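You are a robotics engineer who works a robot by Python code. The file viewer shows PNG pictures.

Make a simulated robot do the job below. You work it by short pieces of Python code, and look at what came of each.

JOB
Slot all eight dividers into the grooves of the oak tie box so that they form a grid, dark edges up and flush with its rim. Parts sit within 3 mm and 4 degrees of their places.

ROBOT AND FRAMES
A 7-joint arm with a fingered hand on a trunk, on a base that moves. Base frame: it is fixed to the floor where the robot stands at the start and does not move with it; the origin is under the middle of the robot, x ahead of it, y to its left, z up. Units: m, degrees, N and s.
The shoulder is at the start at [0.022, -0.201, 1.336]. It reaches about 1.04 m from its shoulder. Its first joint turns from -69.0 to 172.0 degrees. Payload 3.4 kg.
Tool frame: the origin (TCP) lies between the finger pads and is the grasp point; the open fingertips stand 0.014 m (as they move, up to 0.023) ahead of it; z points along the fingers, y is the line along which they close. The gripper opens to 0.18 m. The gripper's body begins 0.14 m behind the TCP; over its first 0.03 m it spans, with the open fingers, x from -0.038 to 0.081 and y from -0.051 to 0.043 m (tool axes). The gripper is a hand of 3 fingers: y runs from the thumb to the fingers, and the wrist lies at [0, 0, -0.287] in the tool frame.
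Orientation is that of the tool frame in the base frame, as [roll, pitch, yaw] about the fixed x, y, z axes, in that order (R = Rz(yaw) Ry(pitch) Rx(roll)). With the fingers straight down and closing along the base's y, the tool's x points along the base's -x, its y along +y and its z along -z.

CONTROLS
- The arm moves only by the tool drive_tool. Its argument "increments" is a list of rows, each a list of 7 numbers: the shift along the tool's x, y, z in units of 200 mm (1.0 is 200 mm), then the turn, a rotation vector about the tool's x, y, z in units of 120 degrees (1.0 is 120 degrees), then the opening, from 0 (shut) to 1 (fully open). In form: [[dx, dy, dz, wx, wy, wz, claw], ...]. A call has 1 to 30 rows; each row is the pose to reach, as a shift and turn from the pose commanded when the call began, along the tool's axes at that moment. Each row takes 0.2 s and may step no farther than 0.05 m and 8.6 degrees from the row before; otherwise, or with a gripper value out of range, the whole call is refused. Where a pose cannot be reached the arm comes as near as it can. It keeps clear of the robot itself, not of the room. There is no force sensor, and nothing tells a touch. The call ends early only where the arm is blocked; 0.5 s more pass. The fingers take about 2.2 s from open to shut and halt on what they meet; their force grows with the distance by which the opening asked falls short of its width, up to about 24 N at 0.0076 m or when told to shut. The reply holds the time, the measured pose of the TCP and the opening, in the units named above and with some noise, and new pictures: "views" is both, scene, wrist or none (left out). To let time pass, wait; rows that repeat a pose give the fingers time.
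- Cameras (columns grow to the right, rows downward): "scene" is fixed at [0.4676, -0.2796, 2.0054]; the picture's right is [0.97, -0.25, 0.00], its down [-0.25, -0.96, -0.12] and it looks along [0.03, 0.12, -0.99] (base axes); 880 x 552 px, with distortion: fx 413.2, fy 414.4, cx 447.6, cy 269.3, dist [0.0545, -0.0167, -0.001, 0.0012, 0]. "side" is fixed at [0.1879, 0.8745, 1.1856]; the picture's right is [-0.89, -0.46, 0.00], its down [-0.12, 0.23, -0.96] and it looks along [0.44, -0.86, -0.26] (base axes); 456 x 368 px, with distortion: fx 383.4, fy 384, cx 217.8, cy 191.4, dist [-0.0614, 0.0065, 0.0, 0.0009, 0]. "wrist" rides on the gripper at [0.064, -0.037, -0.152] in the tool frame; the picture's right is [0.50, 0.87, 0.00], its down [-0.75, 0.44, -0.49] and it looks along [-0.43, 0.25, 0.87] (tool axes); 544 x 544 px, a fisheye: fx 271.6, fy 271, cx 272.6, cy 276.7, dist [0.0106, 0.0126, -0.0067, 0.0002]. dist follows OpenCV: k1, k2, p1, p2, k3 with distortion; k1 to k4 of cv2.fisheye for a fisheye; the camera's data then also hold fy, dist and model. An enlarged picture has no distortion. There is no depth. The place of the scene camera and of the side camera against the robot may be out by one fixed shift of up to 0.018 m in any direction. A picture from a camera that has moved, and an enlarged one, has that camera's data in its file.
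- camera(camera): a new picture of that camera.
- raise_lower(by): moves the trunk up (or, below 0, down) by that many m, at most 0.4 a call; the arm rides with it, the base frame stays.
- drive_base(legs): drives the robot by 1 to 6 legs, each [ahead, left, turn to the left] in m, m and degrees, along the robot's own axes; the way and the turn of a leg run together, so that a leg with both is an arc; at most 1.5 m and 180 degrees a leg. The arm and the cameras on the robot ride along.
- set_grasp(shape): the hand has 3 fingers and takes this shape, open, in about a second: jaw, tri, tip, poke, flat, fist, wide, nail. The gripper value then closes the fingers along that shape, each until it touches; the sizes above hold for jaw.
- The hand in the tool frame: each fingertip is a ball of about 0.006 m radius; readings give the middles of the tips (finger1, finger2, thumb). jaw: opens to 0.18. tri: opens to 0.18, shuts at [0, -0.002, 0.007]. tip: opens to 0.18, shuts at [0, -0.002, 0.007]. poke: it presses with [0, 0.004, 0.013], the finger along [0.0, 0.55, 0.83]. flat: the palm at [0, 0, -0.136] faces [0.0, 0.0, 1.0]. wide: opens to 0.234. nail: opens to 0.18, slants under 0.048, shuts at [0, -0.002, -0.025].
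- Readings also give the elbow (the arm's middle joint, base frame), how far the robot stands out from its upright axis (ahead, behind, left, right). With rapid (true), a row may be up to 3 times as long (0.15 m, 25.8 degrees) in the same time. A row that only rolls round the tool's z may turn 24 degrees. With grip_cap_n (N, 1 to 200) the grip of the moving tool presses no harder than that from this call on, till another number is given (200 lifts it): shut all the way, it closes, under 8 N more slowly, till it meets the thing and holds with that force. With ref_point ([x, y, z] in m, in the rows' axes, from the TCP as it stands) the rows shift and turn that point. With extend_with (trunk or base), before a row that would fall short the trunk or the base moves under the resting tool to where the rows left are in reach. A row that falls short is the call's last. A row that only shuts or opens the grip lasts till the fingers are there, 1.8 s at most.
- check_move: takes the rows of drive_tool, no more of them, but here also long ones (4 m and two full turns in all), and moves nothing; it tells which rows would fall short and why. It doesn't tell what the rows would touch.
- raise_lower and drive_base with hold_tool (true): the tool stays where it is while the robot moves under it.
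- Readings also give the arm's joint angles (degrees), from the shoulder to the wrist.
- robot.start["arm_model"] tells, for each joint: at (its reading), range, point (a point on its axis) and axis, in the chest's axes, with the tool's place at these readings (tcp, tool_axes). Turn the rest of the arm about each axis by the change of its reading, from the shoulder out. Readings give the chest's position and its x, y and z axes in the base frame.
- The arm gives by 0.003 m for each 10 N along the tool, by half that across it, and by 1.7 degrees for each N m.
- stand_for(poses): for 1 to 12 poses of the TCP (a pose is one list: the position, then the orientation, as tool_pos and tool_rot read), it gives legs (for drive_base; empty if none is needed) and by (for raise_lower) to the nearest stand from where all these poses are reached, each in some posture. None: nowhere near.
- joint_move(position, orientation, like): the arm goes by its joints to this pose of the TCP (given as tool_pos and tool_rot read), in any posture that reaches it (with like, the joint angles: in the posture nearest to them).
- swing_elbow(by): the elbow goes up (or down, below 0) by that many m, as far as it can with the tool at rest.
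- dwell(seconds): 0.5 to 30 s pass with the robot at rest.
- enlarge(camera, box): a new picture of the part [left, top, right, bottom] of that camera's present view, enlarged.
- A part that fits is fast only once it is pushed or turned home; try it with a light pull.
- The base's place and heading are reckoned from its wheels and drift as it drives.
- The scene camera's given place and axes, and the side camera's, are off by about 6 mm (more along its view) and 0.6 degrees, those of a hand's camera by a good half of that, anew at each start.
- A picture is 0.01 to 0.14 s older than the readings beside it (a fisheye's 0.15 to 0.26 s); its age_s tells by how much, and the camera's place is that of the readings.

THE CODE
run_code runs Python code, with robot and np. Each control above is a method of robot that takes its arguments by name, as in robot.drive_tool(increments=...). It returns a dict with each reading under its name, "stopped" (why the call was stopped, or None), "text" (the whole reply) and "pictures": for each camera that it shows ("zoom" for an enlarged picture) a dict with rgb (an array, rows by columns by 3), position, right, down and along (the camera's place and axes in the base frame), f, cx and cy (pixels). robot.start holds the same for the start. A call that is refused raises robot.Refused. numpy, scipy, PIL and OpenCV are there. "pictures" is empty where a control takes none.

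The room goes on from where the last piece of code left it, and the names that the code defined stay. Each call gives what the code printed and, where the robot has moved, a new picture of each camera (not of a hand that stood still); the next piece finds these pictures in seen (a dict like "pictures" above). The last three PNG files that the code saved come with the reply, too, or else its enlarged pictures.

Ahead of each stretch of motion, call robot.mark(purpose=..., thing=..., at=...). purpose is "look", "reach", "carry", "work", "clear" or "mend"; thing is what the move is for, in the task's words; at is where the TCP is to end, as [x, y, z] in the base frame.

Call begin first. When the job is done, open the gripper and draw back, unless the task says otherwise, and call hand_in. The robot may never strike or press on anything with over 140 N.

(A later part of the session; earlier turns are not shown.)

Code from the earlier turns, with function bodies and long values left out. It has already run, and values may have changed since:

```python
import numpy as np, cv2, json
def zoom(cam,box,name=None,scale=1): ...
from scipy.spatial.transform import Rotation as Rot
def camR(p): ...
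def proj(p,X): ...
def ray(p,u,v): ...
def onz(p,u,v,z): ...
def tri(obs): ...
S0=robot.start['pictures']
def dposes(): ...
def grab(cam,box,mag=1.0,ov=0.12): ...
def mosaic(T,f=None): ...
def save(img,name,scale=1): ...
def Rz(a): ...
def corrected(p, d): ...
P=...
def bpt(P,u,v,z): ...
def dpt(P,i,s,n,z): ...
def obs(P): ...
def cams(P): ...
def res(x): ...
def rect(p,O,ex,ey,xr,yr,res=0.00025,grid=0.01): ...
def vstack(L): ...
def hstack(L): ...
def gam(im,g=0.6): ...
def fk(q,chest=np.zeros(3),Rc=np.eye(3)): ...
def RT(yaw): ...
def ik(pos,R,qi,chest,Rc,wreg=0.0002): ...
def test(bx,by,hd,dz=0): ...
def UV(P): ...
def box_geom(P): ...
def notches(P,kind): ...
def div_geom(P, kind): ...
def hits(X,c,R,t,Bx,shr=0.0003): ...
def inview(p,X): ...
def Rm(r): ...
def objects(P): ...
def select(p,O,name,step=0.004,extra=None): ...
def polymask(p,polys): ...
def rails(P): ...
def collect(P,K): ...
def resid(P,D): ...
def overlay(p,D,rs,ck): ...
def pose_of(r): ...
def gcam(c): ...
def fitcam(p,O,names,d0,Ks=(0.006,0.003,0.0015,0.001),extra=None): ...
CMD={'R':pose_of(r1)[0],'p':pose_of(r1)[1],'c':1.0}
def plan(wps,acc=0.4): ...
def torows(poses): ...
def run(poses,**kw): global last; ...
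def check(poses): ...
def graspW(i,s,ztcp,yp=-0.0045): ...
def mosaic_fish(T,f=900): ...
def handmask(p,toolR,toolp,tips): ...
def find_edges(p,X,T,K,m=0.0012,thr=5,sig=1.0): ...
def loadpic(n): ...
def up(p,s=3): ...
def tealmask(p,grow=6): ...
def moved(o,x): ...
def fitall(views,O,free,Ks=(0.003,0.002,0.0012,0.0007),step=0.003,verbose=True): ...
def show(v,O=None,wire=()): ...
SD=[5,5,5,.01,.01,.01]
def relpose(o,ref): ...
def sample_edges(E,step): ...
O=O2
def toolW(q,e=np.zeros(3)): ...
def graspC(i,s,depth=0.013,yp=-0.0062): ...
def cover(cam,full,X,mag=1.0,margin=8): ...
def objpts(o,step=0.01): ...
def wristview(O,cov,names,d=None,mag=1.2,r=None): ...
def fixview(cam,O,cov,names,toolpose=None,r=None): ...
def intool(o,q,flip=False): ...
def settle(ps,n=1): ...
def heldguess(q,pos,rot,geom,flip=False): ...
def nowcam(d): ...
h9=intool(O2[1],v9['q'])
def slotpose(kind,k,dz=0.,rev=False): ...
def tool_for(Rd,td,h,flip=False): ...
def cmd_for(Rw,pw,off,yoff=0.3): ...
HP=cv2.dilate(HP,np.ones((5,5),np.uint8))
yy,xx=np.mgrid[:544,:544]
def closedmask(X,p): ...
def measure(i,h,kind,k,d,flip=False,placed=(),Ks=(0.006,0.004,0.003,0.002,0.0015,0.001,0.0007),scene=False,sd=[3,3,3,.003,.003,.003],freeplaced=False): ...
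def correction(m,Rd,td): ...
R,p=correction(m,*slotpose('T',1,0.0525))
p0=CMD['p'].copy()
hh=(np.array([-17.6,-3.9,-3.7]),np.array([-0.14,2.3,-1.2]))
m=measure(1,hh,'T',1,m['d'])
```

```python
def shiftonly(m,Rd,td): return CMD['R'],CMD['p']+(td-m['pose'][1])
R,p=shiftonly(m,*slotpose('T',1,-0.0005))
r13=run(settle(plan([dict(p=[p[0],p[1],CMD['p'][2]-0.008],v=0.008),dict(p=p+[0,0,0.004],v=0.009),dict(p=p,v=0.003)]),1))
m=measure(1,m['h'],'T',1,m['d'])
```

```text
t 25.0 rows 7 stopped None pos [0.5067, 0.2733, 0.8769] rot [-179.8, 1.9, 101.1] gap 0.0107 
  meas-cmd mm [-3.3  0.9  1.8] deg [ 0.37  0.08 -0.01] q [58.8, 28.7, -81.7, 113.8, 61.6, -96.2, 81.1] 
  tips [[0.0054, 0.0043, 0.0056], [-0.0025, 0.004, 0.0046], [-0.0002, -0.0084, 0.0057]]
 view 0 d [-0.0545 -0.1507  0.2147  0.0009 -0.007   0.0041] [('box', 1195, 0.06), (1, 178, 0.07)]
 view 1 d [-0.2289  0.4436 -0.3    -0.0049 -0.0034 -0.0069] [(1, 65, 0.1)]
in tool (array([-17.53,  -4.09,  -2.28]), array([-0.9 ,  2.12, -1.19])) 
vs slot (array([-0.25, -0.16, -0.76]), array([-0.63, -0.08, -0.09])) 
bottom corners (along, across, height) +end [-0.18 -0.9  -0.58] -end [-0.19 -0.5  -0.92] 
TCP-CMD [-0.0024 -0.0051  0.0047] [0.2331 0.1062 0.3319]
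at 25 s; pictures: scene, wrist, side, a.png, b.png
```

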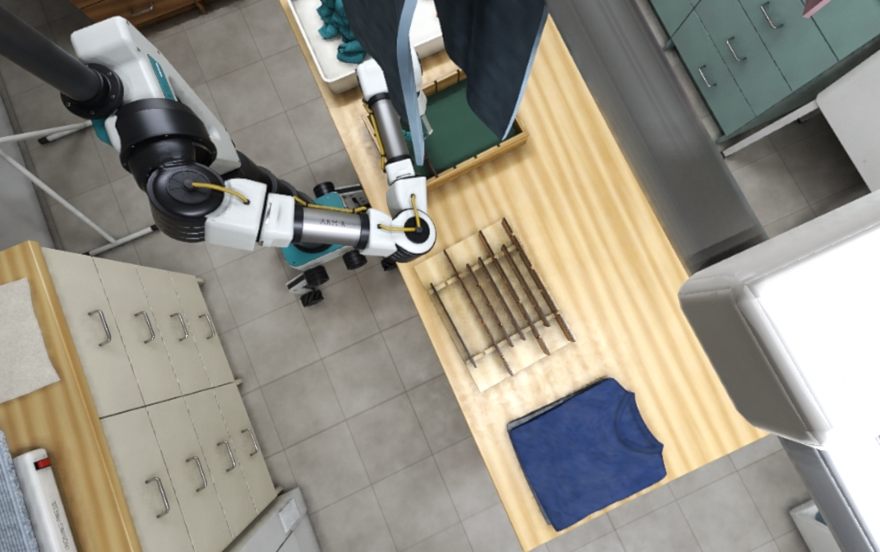

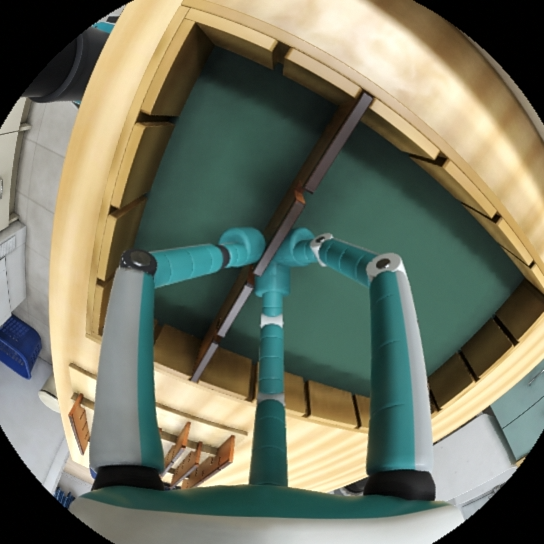

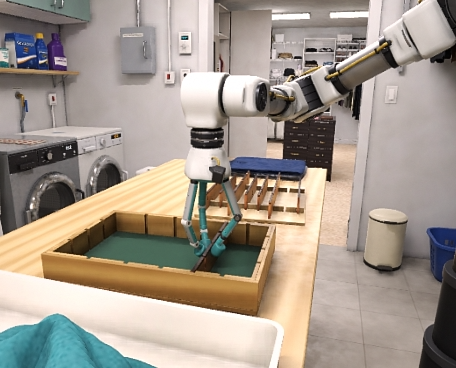

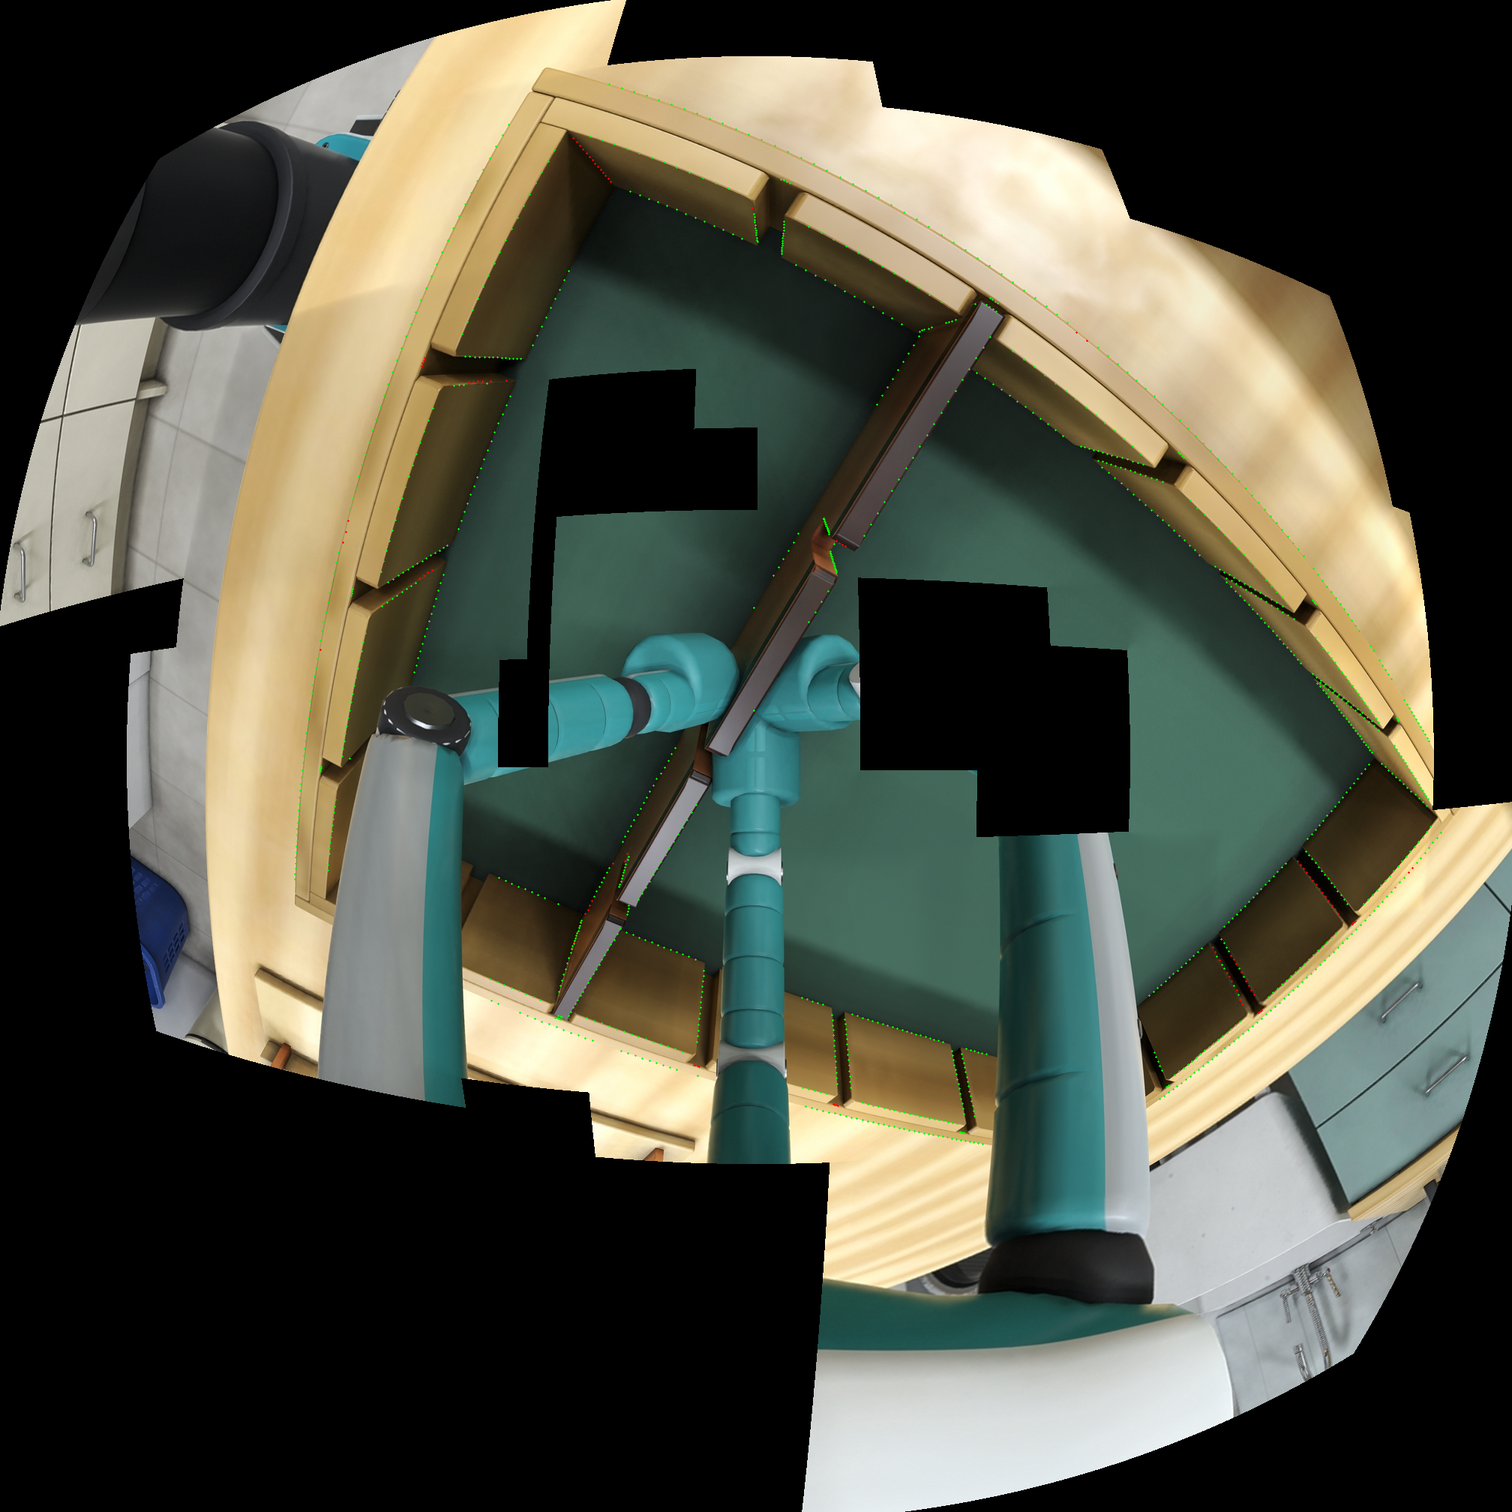

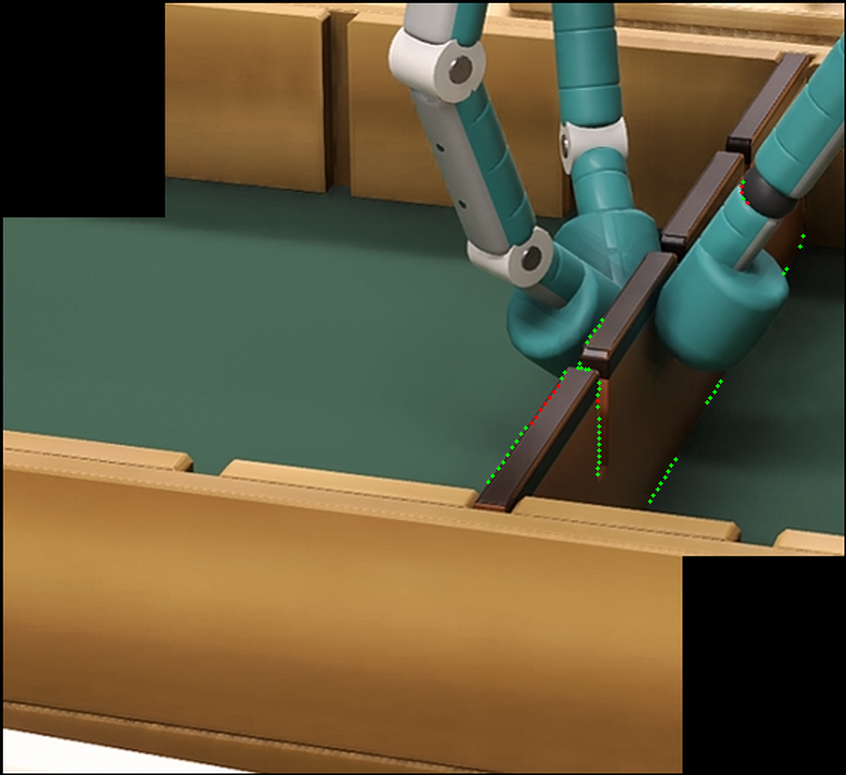

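```python
def slotpose(kind,k,dz=0.):
    Rb,tb,_=O['box']; U,V=UV(P)
    if kind=='L': return Rb,tb+Rb@np.array([0,V[k],dz])
    return Rb@Rz(90),tb+Rb@np.array([U[k],0,dz])
O[1]=m['pose']; placed=[1]; inrack=[0,2,3,4,5,6,7]
OPEN=0.112; GRIP=0.006/0.18
def graspW(i,s,ztop=-0.0045,yp=-0.0047):
    Rd,td,_=O[i]; x=Rd[:,0]*(-1 if i==7 else 1); R=RT(np.degrees(np.arctan2(x[1],x[0])))
    return R,td+R[:,0]*s-R[:,1]*yp+[0,0,ztop+0.0012]
def leave_and_hover(i,s,thing,prev,lift=0.05):
    R,p=cmd_for(*graspW(i,s),np.array([0.0005,-0.003,0.003]),0.35)
    robot.mark(purpose='clear',thing=prev,at=[float(x) for x in CMD['p']+[0,0,lift]])
    run([(CMD['R'],CMD['p'],OPEN)])
    robot.mark(purpose='reach',thing=thing,at=[float(x) for x in p])
    top=max(CMD['p'][2]+0.04,0.93)
    ps=plan([dict(p=[CMD['p'][0],CMD['p'][1],top],R=CMD['R'],v=0.025,blend=0.02),dict(p=[p[0],p[1],0.93],R=R,blend=0.022),dict(p=p+[0,0,0.03],v=0.01)],acc=0.35)
    return run(settle(ps,1))
def lookrack(i):
    nb=[j for j in inrack if abs(j-i)<=1]; Oh={j:O[j] for j in inrack+['rails','box']}
    v=wristview(Oh,nb,inrack+['box'],d=np.array([-0.1,0,0.25,0.002,-0.0035,0.001]),mag=1.35); v['p']['mask']&=~tealmask(v['p'],8)
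    O2=fitall([v],Oh,{i:[0.5,0.1,0.3,.001,.0005,.0002]},Ks=(0.004,0.003,0.002,0.001,0.0007))
    print('in tool',intool(O2[i],v['q'],i==7),'moved',relpose(O2[i],O[i]),'TCP-CMD',toolW(v['q'])[1]-CMD['p'],'TCP-read',toolW(v['q'])[1]-pose_of(last)[1])
    save(show(v),'a',0.7); return v
r=leave_and_hover(3,0.016,'second short divider with top notches','first short divider with top notches')
v=lookrack(3)
```

```text
t 26.6 rows 1 stopped None pos [0.5065, 0.2734, 0.8772] rot [-179.8, 1.9, 101.1] gap 0.0192 
  meas-cmd mm [-3.5  1.   2.1] deg [ 0.37  0.08 -0.01] q [58.8, 28.7, -81.7, 113.8, 61.6, -96.2, 81.1] 
  tips [[0.0143, 0.008, 0.0066], [-0.014, 0.0078, 0.0065], [-0.0005, -0.0162, 0.0077]]
t 30.8 rows 19 stopped None pos [0.5857, -0.2367, 0.9044] rot [-179.9, 0.0, 103.8] gap 0.0198 
  meas-cmd mm [-1.2  0.5  1. ] deg [-0.02  0.1   0.15] q [53.9, 81.0, -70.2, 102.5, 80.7, -75.5, 18.1] 
  tips [[0.0143, 0.008, 0.0066], [-0.014, 0.0078, 0.0065], [-0.0005, -0.0166, 0.0073]]
 view 0 d [-0.1056 -0.0137  0.1948  0.0016 -0.0025  0.0016] [(3, 177, 0.03)]
in tool (array([-15.76,  -4.43,  26.34]), array([-0.13, -0.13,  0.22])) moved (array([-0.03,  0.03,  0.04]), array([ 0.16,  0.14, -0.05])) TCP-CMD [ 0.0003 -0.0033  0.0027] TCP-read [ 0.0015 -0.0039  0.0017]
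at 31 s; pictures: scene, wrist, side, a.png
```

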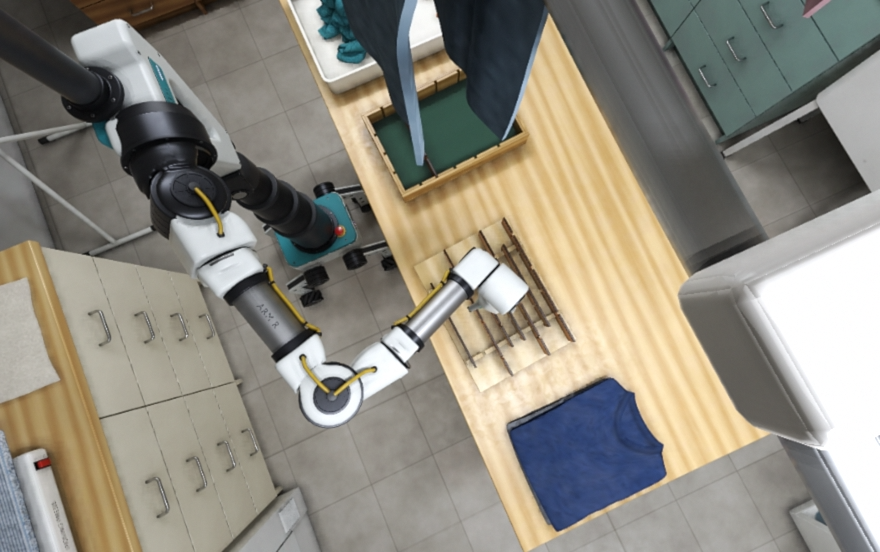

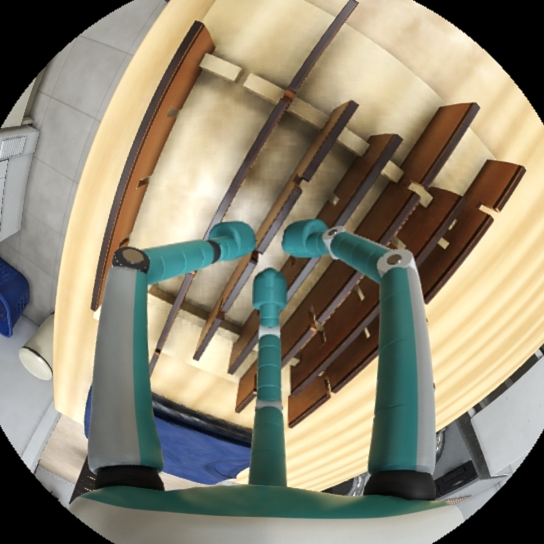

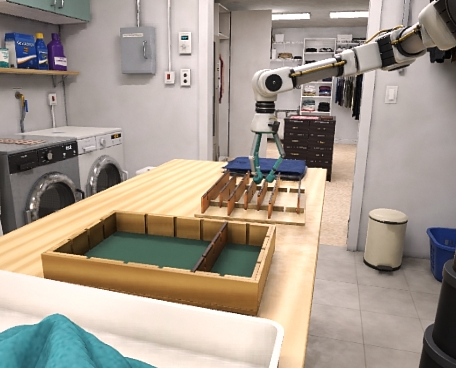

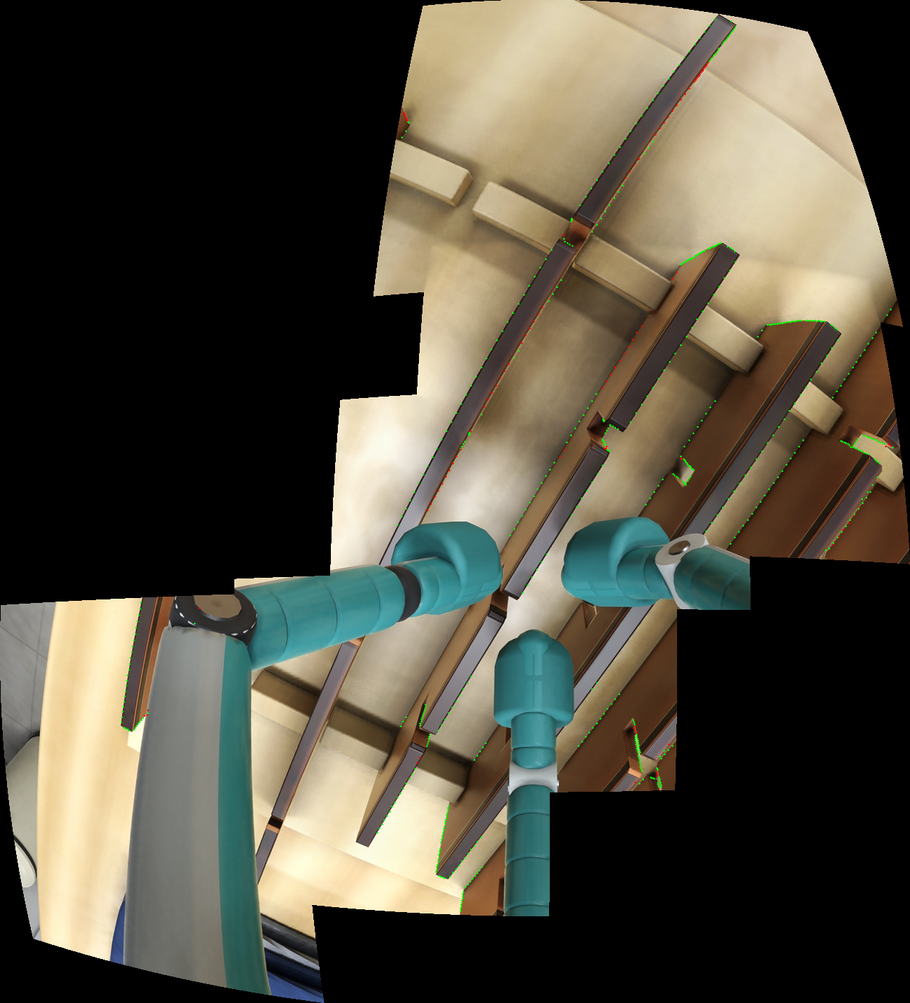

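```python
def pick(i,v,s,thing,at,ztop=-0.0045,lift=0.08,stale=0.0007):
    Rw,pw=toolW(v['q']); R,p=graspW(i,s,ztop); p=CMD['p']+(p-pw)+[0,0,stale]; R=R@Rw.T@CMD['R']
    ps=plan([dict(p=[p[0],p[1],CMD['p'][2]-0.008],R=R,v=0.01),dict(p=p,v=0.01)])
    run(ps+[(R,p,GRIP)])
    assert not last['stopped'] and 0.006<last['finger_gap']<0.016,last['text']
    robot.mark(purpose='carry',thing=thing,at=[float(x) for x in at])
    run(settle(plan([dict(p=p+[0,0,0.022],v=0.006),dict(p=p+[0,0,lift],v=0.02)],acc=0.2),0))
pick(3,v,0.0165,'second short divider with top notches',bpt(P,P['u4'],0.016,0)+[0.002,0.005,-0.005])
def inhand(i,h,flip=False):
    d=np.array([-0.1,0,0.25,0.002,-0.0035,0.0]); q=nowcam(d); Oh={i:heldguess(q,*h,O[i][2],flip)}
    v=wristview(Oh,[i],[i],d=d); v['extra']=closedmask; v['free']=False
    O2=fitall([v],Oh,{i:[2,3,2,.002,.001,.002]},Ks=(0.005,0.004,0.003,0.002,0.0015,0.001,0.0007),verbose=False)
    h2=intool(O2[i],v['q'],flip); r=np.concatenate([x[1] for x in v['pts']]); print('in tool',h2,len(r),np.median(np.abs(r))*1000); save(show(v),'a',0.8); return h2
h=inhand(3,h9)
```

```text
t 33.4 rows 5 stopped None pos [0.5854, -0.2365, 0.8766] rot [179.8, 0.1, 103.3] gap 0.0107 
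  meas-cmd mm [-1.6 -0.   2.2] deg [-0.12  0.04 -0.17] q [51.5, 79.8, -71.3, 101.2, 78.9, -72.0, 18.9] 
  tips [[0.0042, 0.0037, 0.0047], [-0.0037, 0.004, 0.0056], [0.0003, -0.0087, 0.0063]]
t 35.7 rows 9 stopped None pos [0.5845, -0.2364, 0.9559] rot [179.8, 0.1, 103.4] gap 0.0107 
  meas-cmd mm [-2.5  0.1  1.5] deg [-0.12  0.04 -0.07] q [56.2, 83.1, -66.1, 105.6, 82.9, -81.2, 19.0] 
  tips [[0.0042, 0.0037, 0.0047], [-0.0037, 0.004, 0.0056], [0.0003, -0.0087, 0.0063]]
in tool (array([-17.53,  -4.35,  -3.17]), array([-1.25,  1.74, -0.14])) 257 0.023551020127463296
at 36 s; pictures: scene, wrist, side, a.png
```

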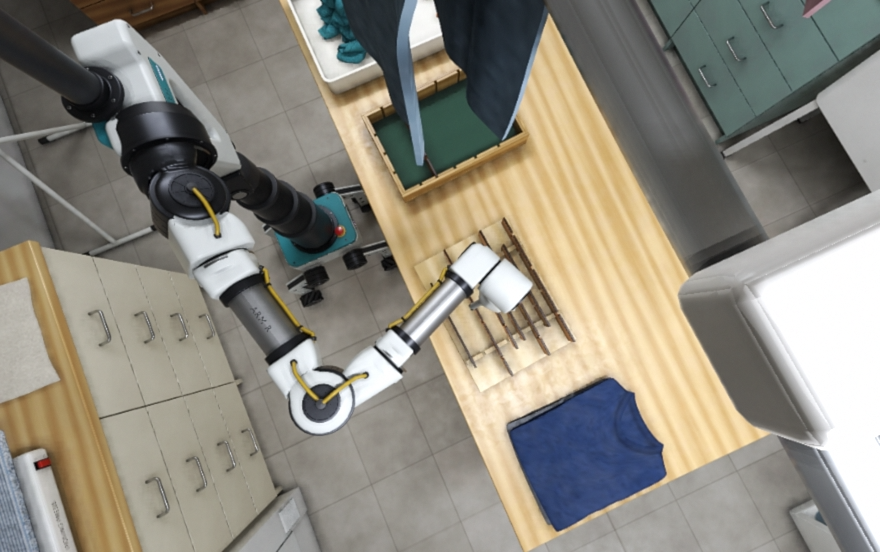

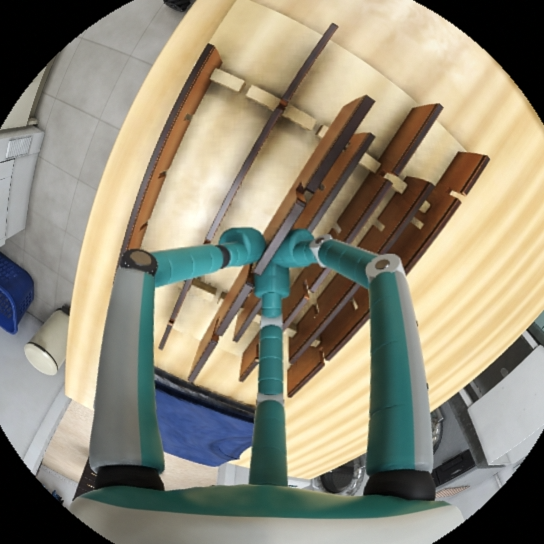

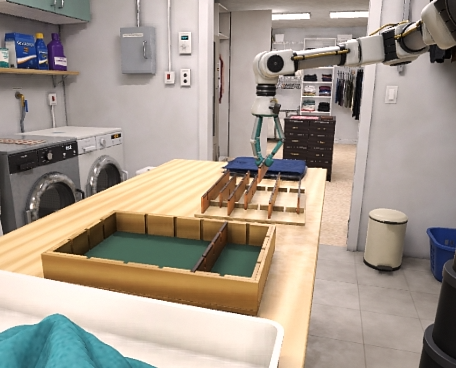

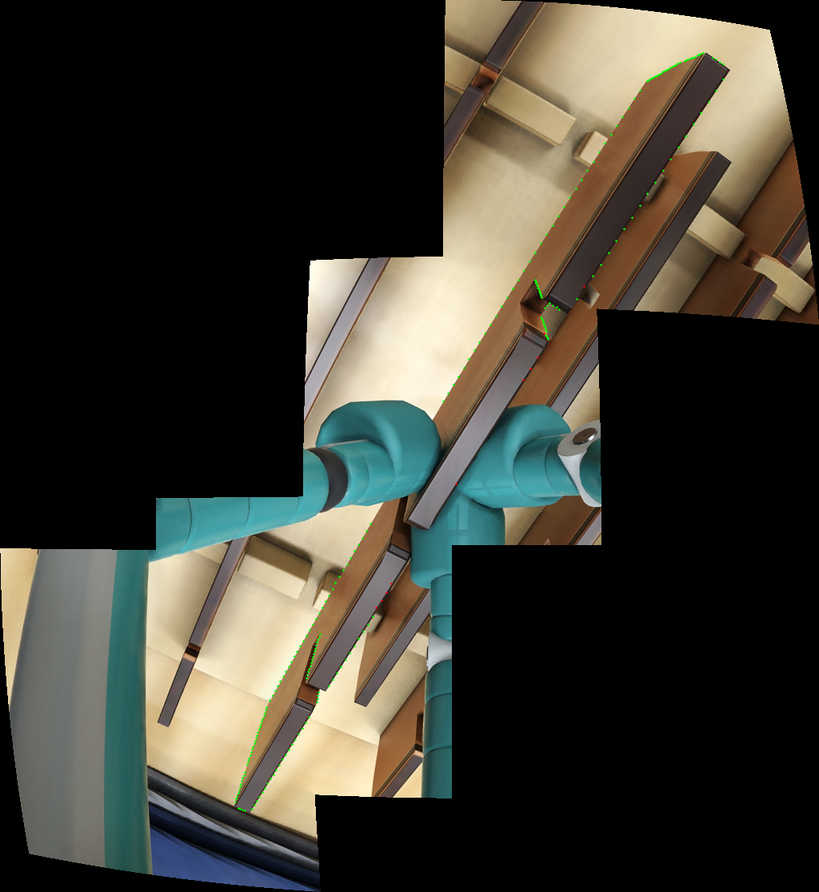

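```python
OFFB=np.array([-0.0022,-0.0052,0.0035])
def carry(kind,k,h,flip=False,hover=0.007,off=None,acc=0.25):
    R,p=cmd_for(*tool_for(*slotpose(kind,k,0.05+hover),h,flip),OFFB if off is None else off,0.37)
    ps=settle(plan([dict(p=p+[0,0,0.022],R=R,v=0.04,blend=0.04),dict(p=p,v=0.008)],acc=acc),2); check(ps)
    return run(ps)
carry('T',3,(h[0],h[1]+[0,0.3,0]))
m=measure(3,h,'T',3,[-0.05,-0.05,0.25,0,-0.006,0.002],placed=placed)
```

```text
every row is in reach
fingertips at the last pose, as now bent (base frame): [[0.63, 0.305, 0.929], [0.632, 0.297, 0.929], [0.618, 0.298, 0.928]]
t 40.1 rows 21 stopped None pos [0.6277, 0.3003, 0.9352] rot [-178.7, 2.0, 102.4] gap 0.0107 
  meas-cmd mm [-2.   0.4  2.8] deg [0.03 0.06 0.15] q [68.8, 20.3, -77.4, 91.1, 69.9, -97.3, 65.5] 
  tips [[0.0042, 0.0037, 0.0047], [-0.0037, 0.004, 0.0056], [0.0003, -0.0087, 0.0063]]
 view 0 d [ 0.3862 -0.2801  0.2997  0.0004 -0.0046  0.0023] [('box', 1094, 0.05), (3, 251, 0.14)]
 view 1 d [-0.2289  0.4436 -0.3    -0.0049 -0.0034 -0.0069] [(3, 237, 0.19)]
in tool (array([-18.51,  -4.41,  -1.86]), array([-1.34,  2.1 , -0.28])) 
vs slot (array([-0.02,  0.33, 55.97]), array([-0.32, -0.49,  0.33])) 
bottom corners (along, across, height) +end [ 0.42  0.78 57.04] -end [ 0.41 -0.68 54.92] 
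TCP-CMD [-0.0027 -0.0042  0.0039] [ 0.4629 -0.1294  0.5635]
at 40 s; pictures: scene, wrist, side, a.png, b.png
```

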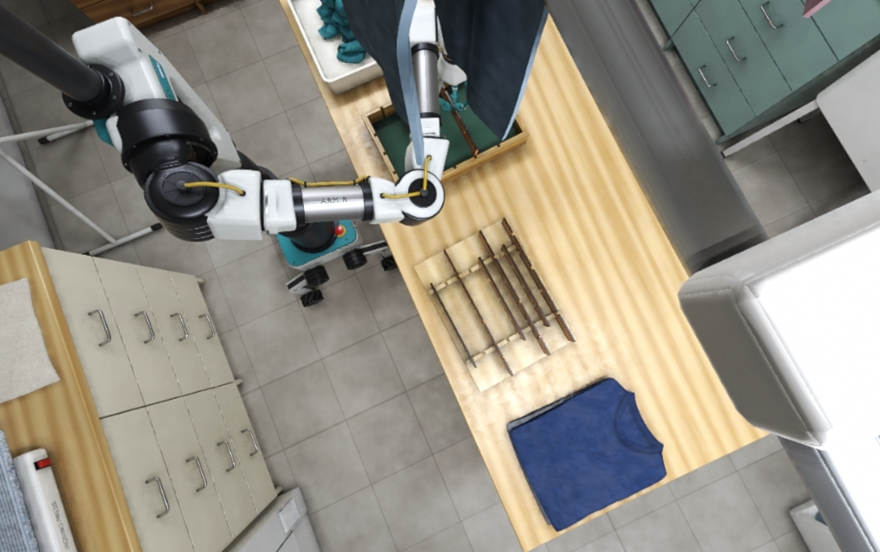

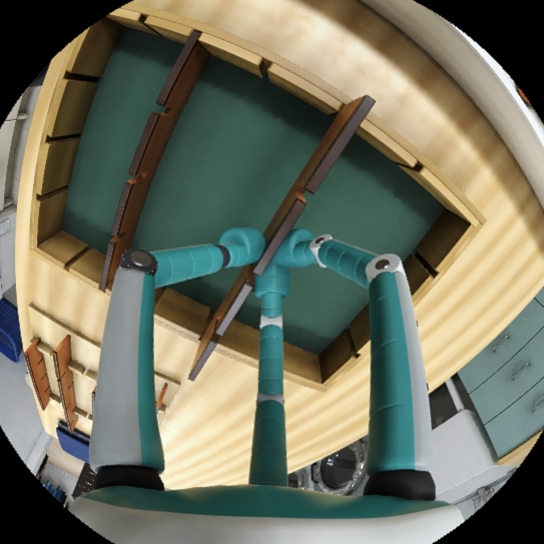

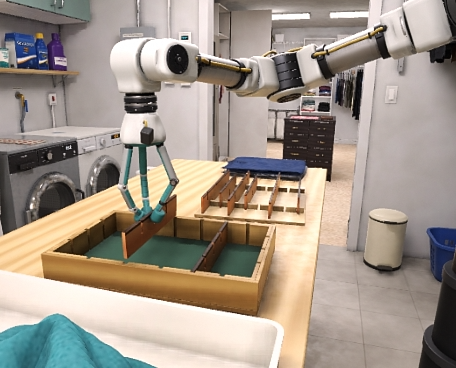

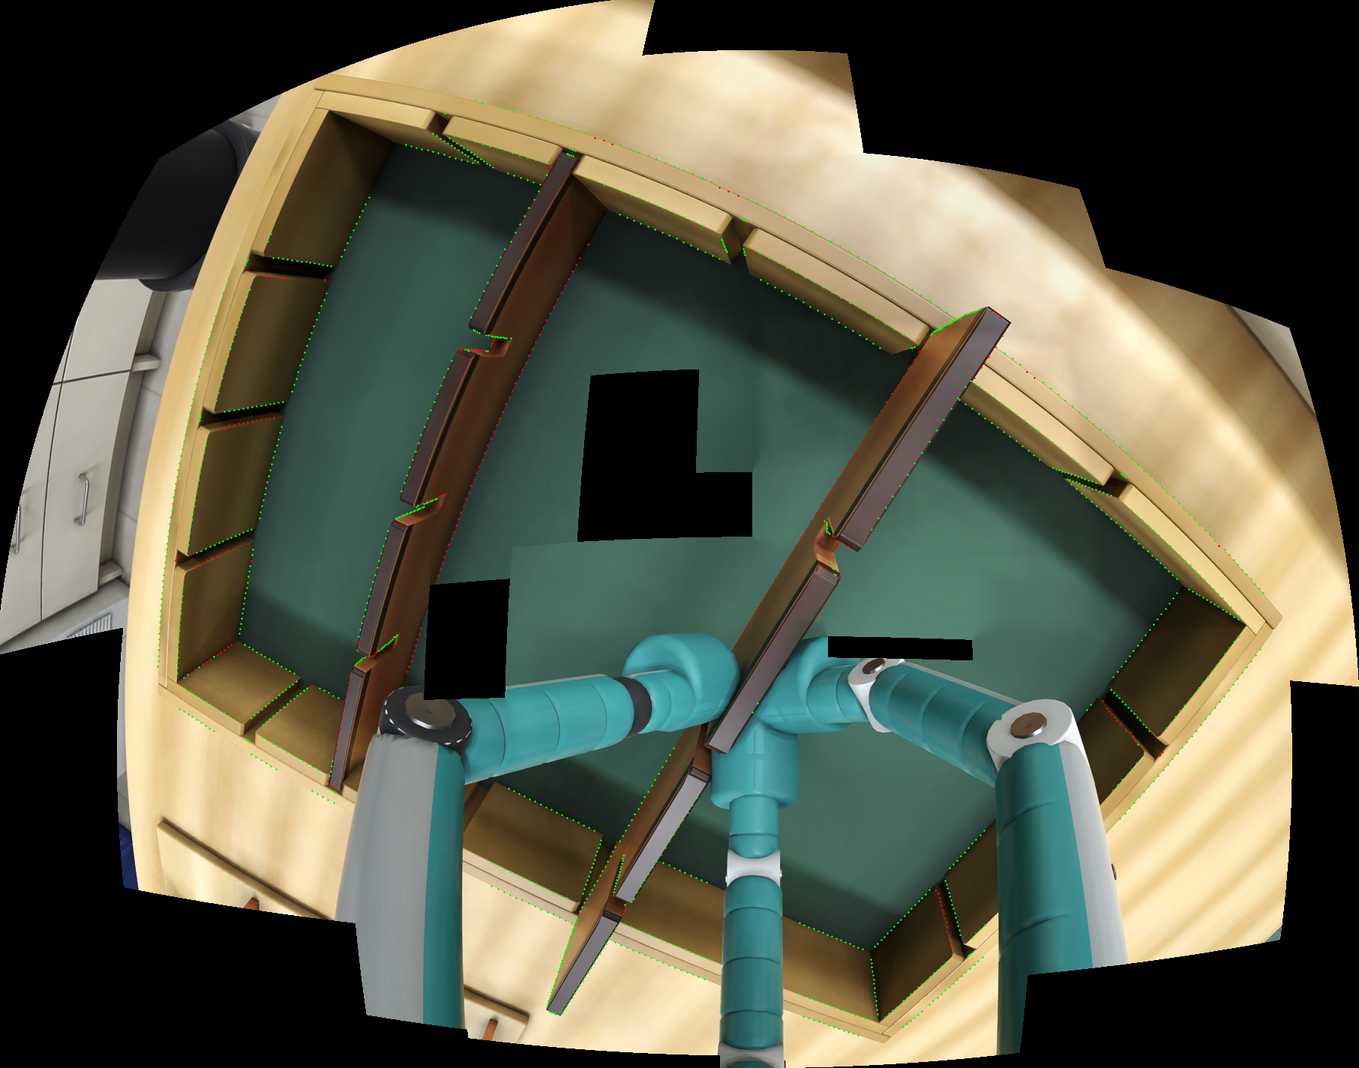

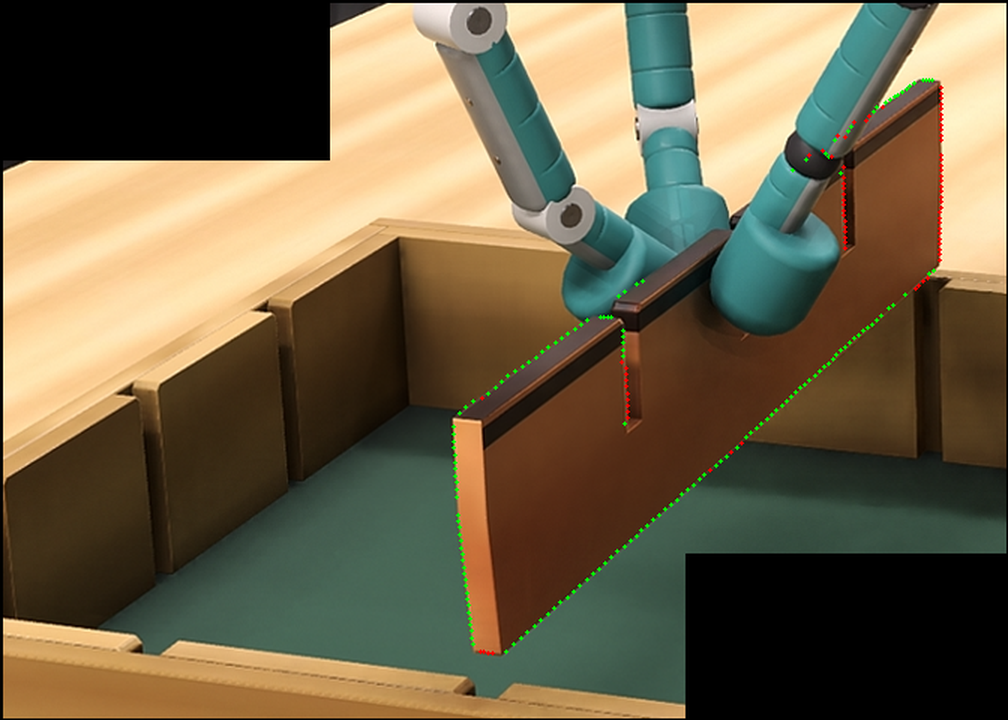

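```python
def report(o,kind,k,Ob=None):
    global O
    keep=O['box']
    if Ob is not None: O['box']=Ob
    ref=slotpose(kind,k); O['box']=keep; L=(P['Ll'] if kind=='L' else P['Ls'])/2-P['tap']
    ends=[np.round(ref[0].T@(o[1]+o[0]@np.array([s*L,0,-P['h']])-ref[1]-ref[0]@np.array([s*L,0,-P['h']]))*1000,2) for s in(1,-1)]
    print('  vs slot',relpose(o,ref),'ends',ends)
vw=dict(m['vw']); vw['d']=vw['d'].copy(); vw['names']=['box',3]
O3=fitall([vw],m['O'],{3:SD},Ks=(0.0015,0.001,0.0007)); print('wrist only',intool(O3[3],vw['q'])); report(O3[3],'T',3)
vb=fixview('side',m['O'],['box'],['box',1,3],toolW(vw['q'])); polymask(vb['p'],[])
O4=fitall([vb],m['O'],{'box':[0.05,0.05,1,.003,.003,.0002],1:[1,.2,.3,.001,.001,.001],3:SD},Ks=(0.0015,0.001,0.0007)); print('side only: box moved',relpose(O4['box'],O['box'])); report(O4[3],'T',3,O4['box']); report(O4[1],'T',1,O4['box'])
```

```text
view 0 d [ 0.3804 -0.2681  0.2993  0.0005 -0.0046  0.0023] [('box', 1093, 0.05), (3, 256, 0.03)]
wrist only (array([-17.63,  -4.28,  -2.71]), array([-1.33,  2.33, -0.16]))
  vs slot (array([ 0.91,  0.13, 56.8 ]), array([-0.29, -0.71,  0.21])) ends [array([ 1.53,  0.35, 58.35]), array([ 1.53, -0.59, 55.27])]
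 view 0 d [-0.2289  0.4436 -0.3    -0.0049 -0.0034 -0.0069] [('box', 1004, 0.09), (1, 192, 0.06), (3, 240, 0.05)]
side only: box moved (array([-0.01,  0.73,  0.07]), array([-0.09,  0.02, -0.08]))
  vs slot (array([-3.05, -0.44, 55.17]), array([-0.19, -0.49,  0.23])) ends [array([-2.62, -0.11, 56.24]), array([-2.62, -1.1 , 54.12])]
  vs slot (array([-1.36, -0.07, -0.26]), array([-0.73,  0.04,  0.06])) ends [array([-1.39, -0.57, -0.36]), array([-1.4 , -0.83, -0.16])]
at 40 s; pictures: 320_zoom.png, 321_zoom.png, 322_zoom.png
```

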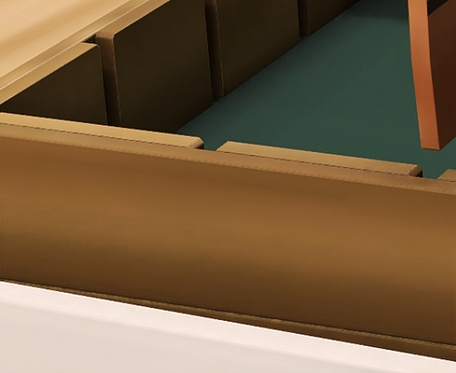

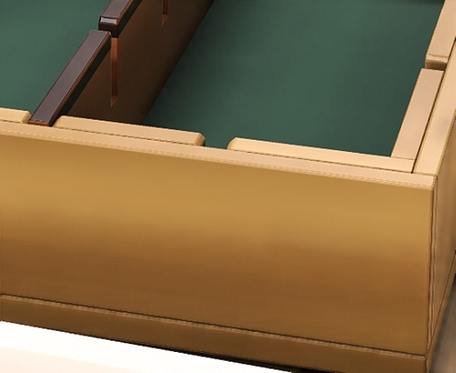

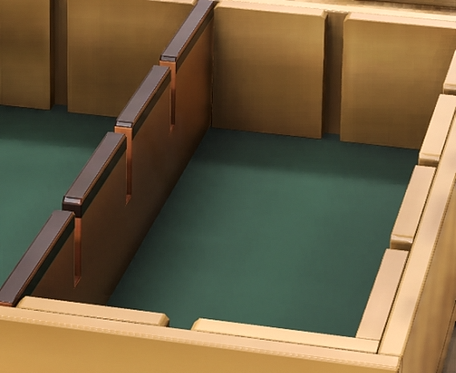

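```python
def measure(i,h,kind,k,d,flip=False,placed=(),Ks=(0.006,0.004,0.003,0.002,0.0015,0.001,0.0007),sd=[3,3,3,.003,.003,.003],side=True):
    d=np.array(d,float); Oh={n:O[n] for n in ['box']+list(placed)}; q=nowcam(d); Oh[i]=heldguess(q,*h,O[i][2],flip)
    vw=wristview(Oh,['box',i],['box'],d=d,mag=1.35); vw['extra']=closedmask
    fitall([vw],Oh,{},Ks=Ks[:5],step=0.005,verbose=False); Oh[i]=heldguess(vw['q'],*h,O[i][2],flip)
    vw['names']=['box',i]+list(placed); fr={i:sd}; fr.update({n:[0.7,0.1,0.2,.001,.0005,.0003] for n in placed})
    O2=fitall([vw],Oh,fr,Ks=Ks[2:])
    h2=intool(O2[i],vw['q'],flip); print('in tool',h2); report(O2[i],kind,k)
    for n in placed: print(' placed',n,relpose(O2[n],slotpose(*SLOT[n])))
    print('TCP-CMD',toolW(vw['q'])[1]-CMD['p'],Rot.from_matrix(toolW(vw['q'])[0]@CMD['R'].T).as_rotvec(degrees=True))
    save(show(vw),'a',0.7)
    if side:
        vs=fixview('side',O2,[i],[i],toolW(vw['q']))
        sdd=[0.5,0.5,0.5,.0003,.002,.002] if kind!='L' else [0.5,0.5,0.05,.002,.0003,.002]
        O3=fitall([vs],O2,{i:sdd},Ks=(0.002,0.0015,0.001,0.0007),verbose=False); print('side check'); report(O3[i],kind,k); save(show(vs),'b',1.2 if kind!='L' else 0.9)
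    return dict(h=h2,O=O2,vw=vw,pose=O2[i],d=vw['d'])
SLOT={1:('T',1),3:('T',3)}
def insert(m,kind,k,end=-0.0003,nset=2):
    z0=relpose(m['pose'],slotpose(kind,k))[0][2]/1000
    R,p=correction(m,*slotpose(kind,k,z0)); dn=lambda z:p+[0,0,z-z0]
    ps=plan([dict(p=dn(z0-0.002),R=R,v=0.002),dict(p=dn(0.044),v=0.004),dict(p=dn(end+0.003),v=0.009),dict(p=dn(end),v=0.003)])
    return run(settle(ps,nset))
m['pose']=O3[3]; m['vw']=vw; m['h']=intool(O3[3],vw['q'])
insert(m,'T',3)
m=measure(3,m['h'],'T',3,m['d'],placed=placed)
```

```text
t 42.6 rows 12 stopped None pos [0.6269, 0.2997, 0.878] rot [-178.5, 2.4, 102.4] gap 0.0107 
  meas-cmd mm [-3.2  0.7  2.9] deg [0.35 0.05 0.36] q [65.2, 18.9, -80.4, 86.5, 66.4, -92.4, 63.4] 
  tips [[0.0042, 0.0037, 0.0047], [-0.0037, 0.004, 0.0056], [0.0003, -0.0087, 0.0063]]
 view 0 d [ 0.0971 -0.0826  0.1894 -0.0006 -0.0049  0.0026] [('box', 953, 0.04), (3, 187, 0.05), (1, 251, 0.05)]
in tool (array([-17.1 ,  -4.6 ,  -2.04]), array([-2.02,  1.49,  0.22]))
  vs slot (array([ 0.41,  0.62, -0.56]), array([-0.37,  0.94, -0.16])) ends [array([-0.42, -0.07, -2.6 ]), array([-0.39,  0.67,  1.51])]
 placed 1 (array([ 0.04, -0.37,  0.37]), array([0.12, 0.32, 0.23]))
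TCP-CMD [-0.003  -0.0044  0.0043] [0.2915 0.1936 0.7525]
side check
  vs slot (array([0.42, 0.9 , 0.45]), array([-0.4 ,  0.1 , -0.12])) ends [array([0.34, 0.29, 0.23]), array([0.34, 0.82, 0.69])]
at 43 s; pictures: scene, wrist, side, a.png, b.png
```

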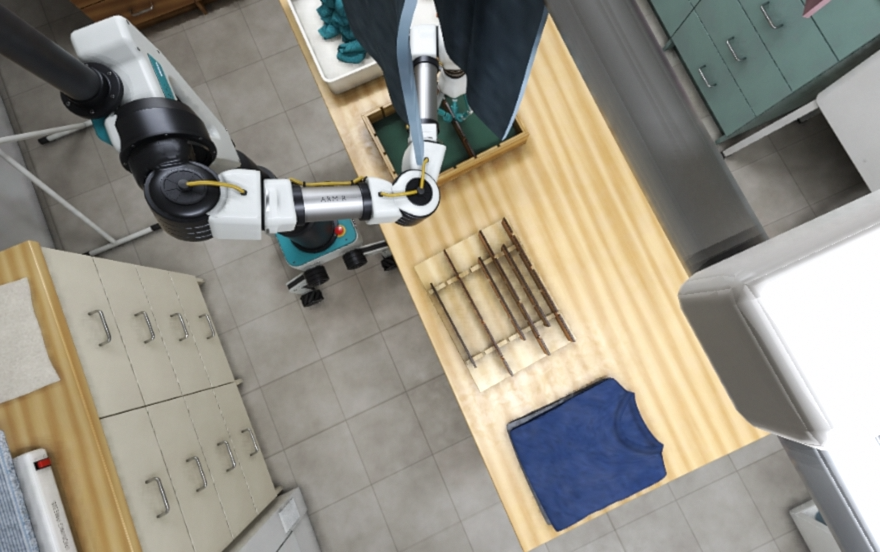

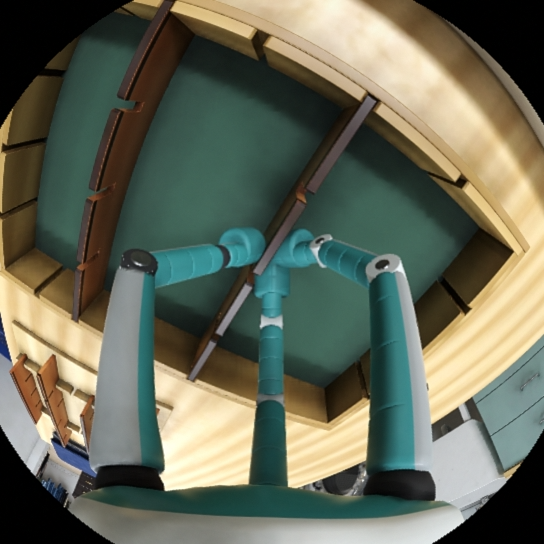

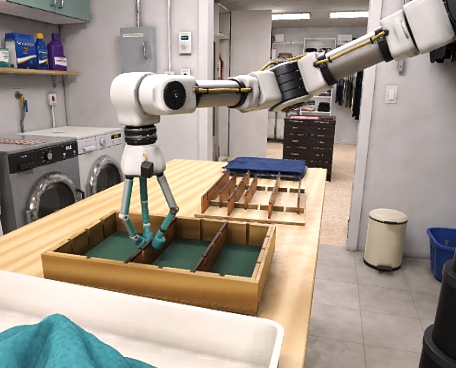

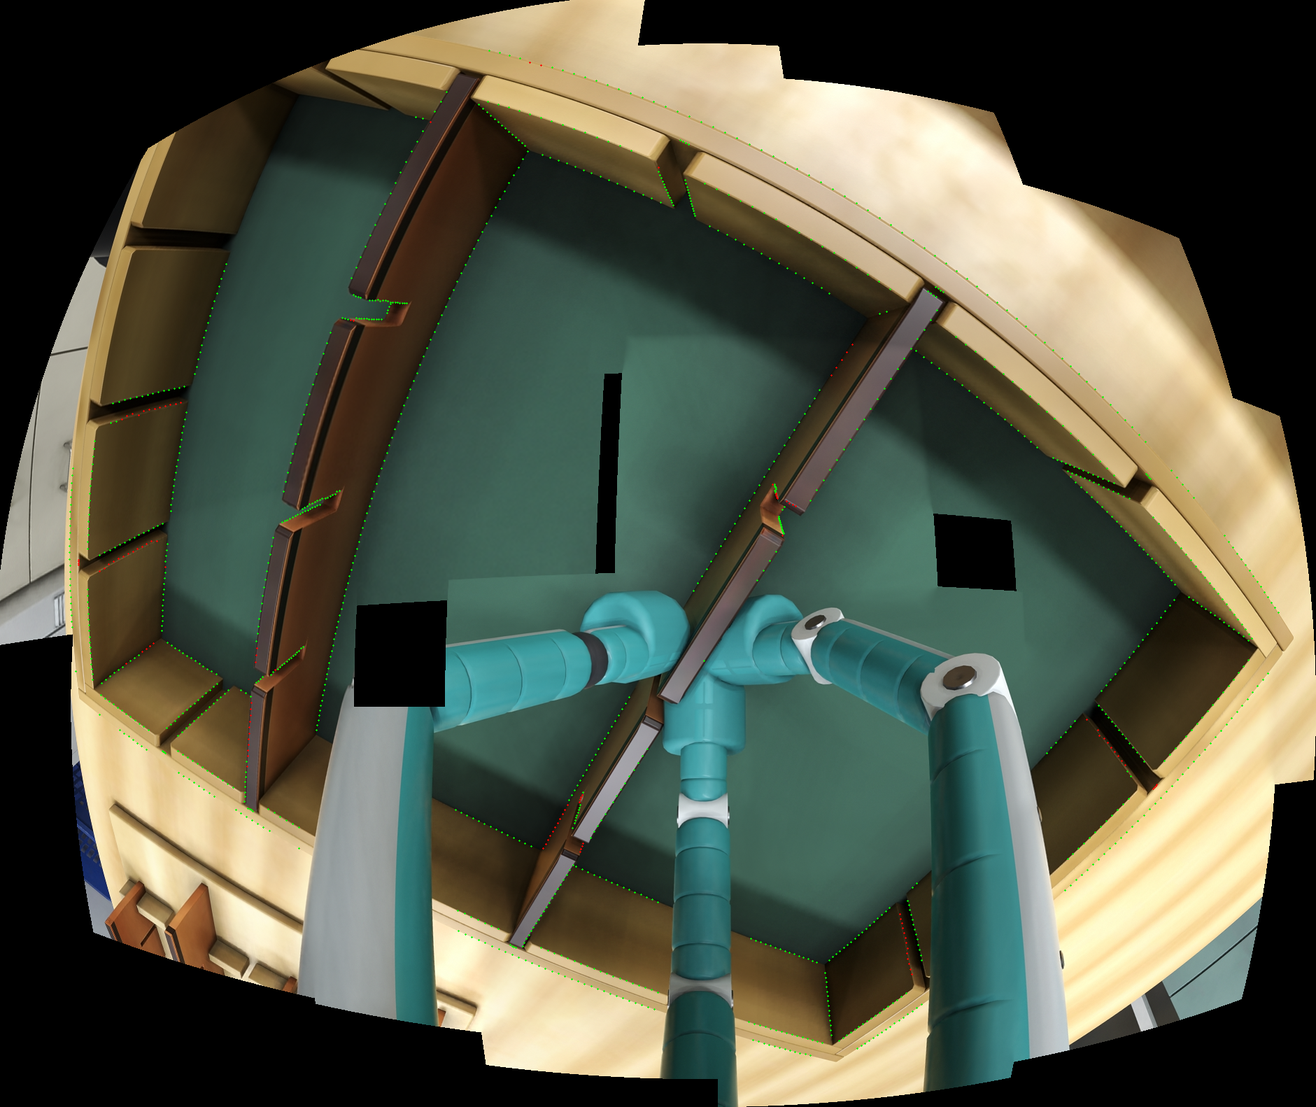

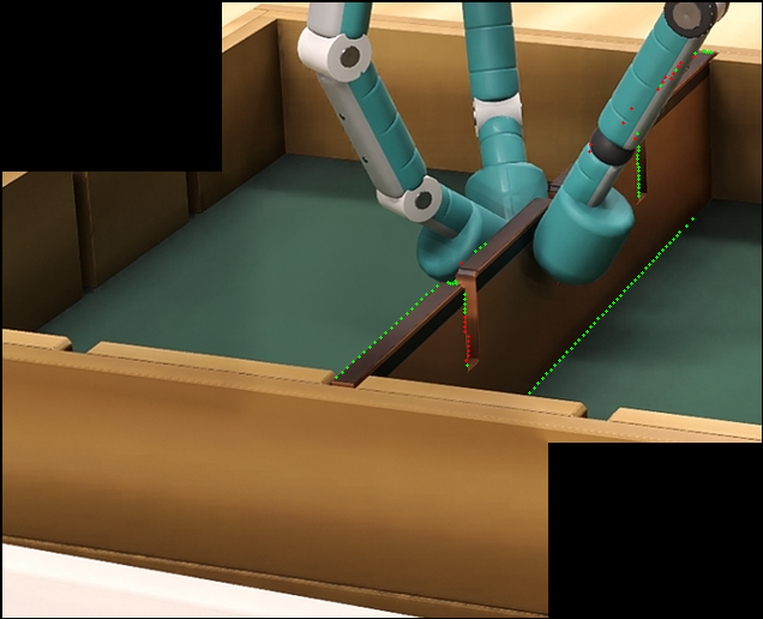

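```python
O[3]=(*slotpose('T',3),O[3][2]); O[1]=(*slotpose('T',1),O[1][2]); placed=[1,3]; inrack.remove(3)
def graspW(i,s,ztop=-0.0065,yp=-0.0047):
    Rd,td,_=O[i]; x=Rd[:,0]*(-1 if i==7 else 1); R=RT(np.degrees(np.arctan2(x[1],x[0])))
    return R,td+R[:,0]*s-R[:,1]*yp+[0,0,ztop+0.0012]
r=leave_and_hover(2,0.001,'first long divider','second short divider with top notches')
v=lookrack(2)
```

```text
t 43.7 rows 1 stopped None pos [0.6261, 0.299, 0.8776] rot [-178.5, 2.4, 102.5] gap 0.0205 
  meas-cmd mm [-4.  -0.   2.5] deg [0.35 0.05 0.46] q [65.1, 19.0, -80.4, 86.6, 66.4, -92.4, 63.5] 
  tips [[0.0079, 0.0073, 0.0044], [-0.0078, 0.0066, 0.0052], [0.0005, -0.0132, 0.0052]]
t 48.1 rows 20 stopped None pos [0.5521, -0.2601, 0.9031] rot [-179.9, 0.0, 103.4] gap 0.0212 
  meas-cmd mm [-1.6  0.7  1.6] deg [-0.02  0.1  -0.23] q [51.0, 86.4, -70.7, 106.0, 81.6, -71.6, 17.3] 
  tips [[0.0138, 0.0082, 0.0079], [-0.0143, 0.008, 0.006], [-0.0004, -0.0154, 0.0063]]
 view 0 d [ 0.0995  0.1662  0.118   0.0034 -0.004   0.0022] [(2, 245, 0.06)]
in tool (array([-0.31, -5.48, 23.56]), array([-0.91, -0.17, -0.15])) moved (array([0.18, 0.24, 1.16]), array([-0.56,  0.02, -0.05])) TCP-CMD [ 0.0013 -0.0034  0.003 ] TCP-read [ 0.0029 -0.0041  0.0014]
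at 48 s; pictures: scene, wrist, side, a.png
```

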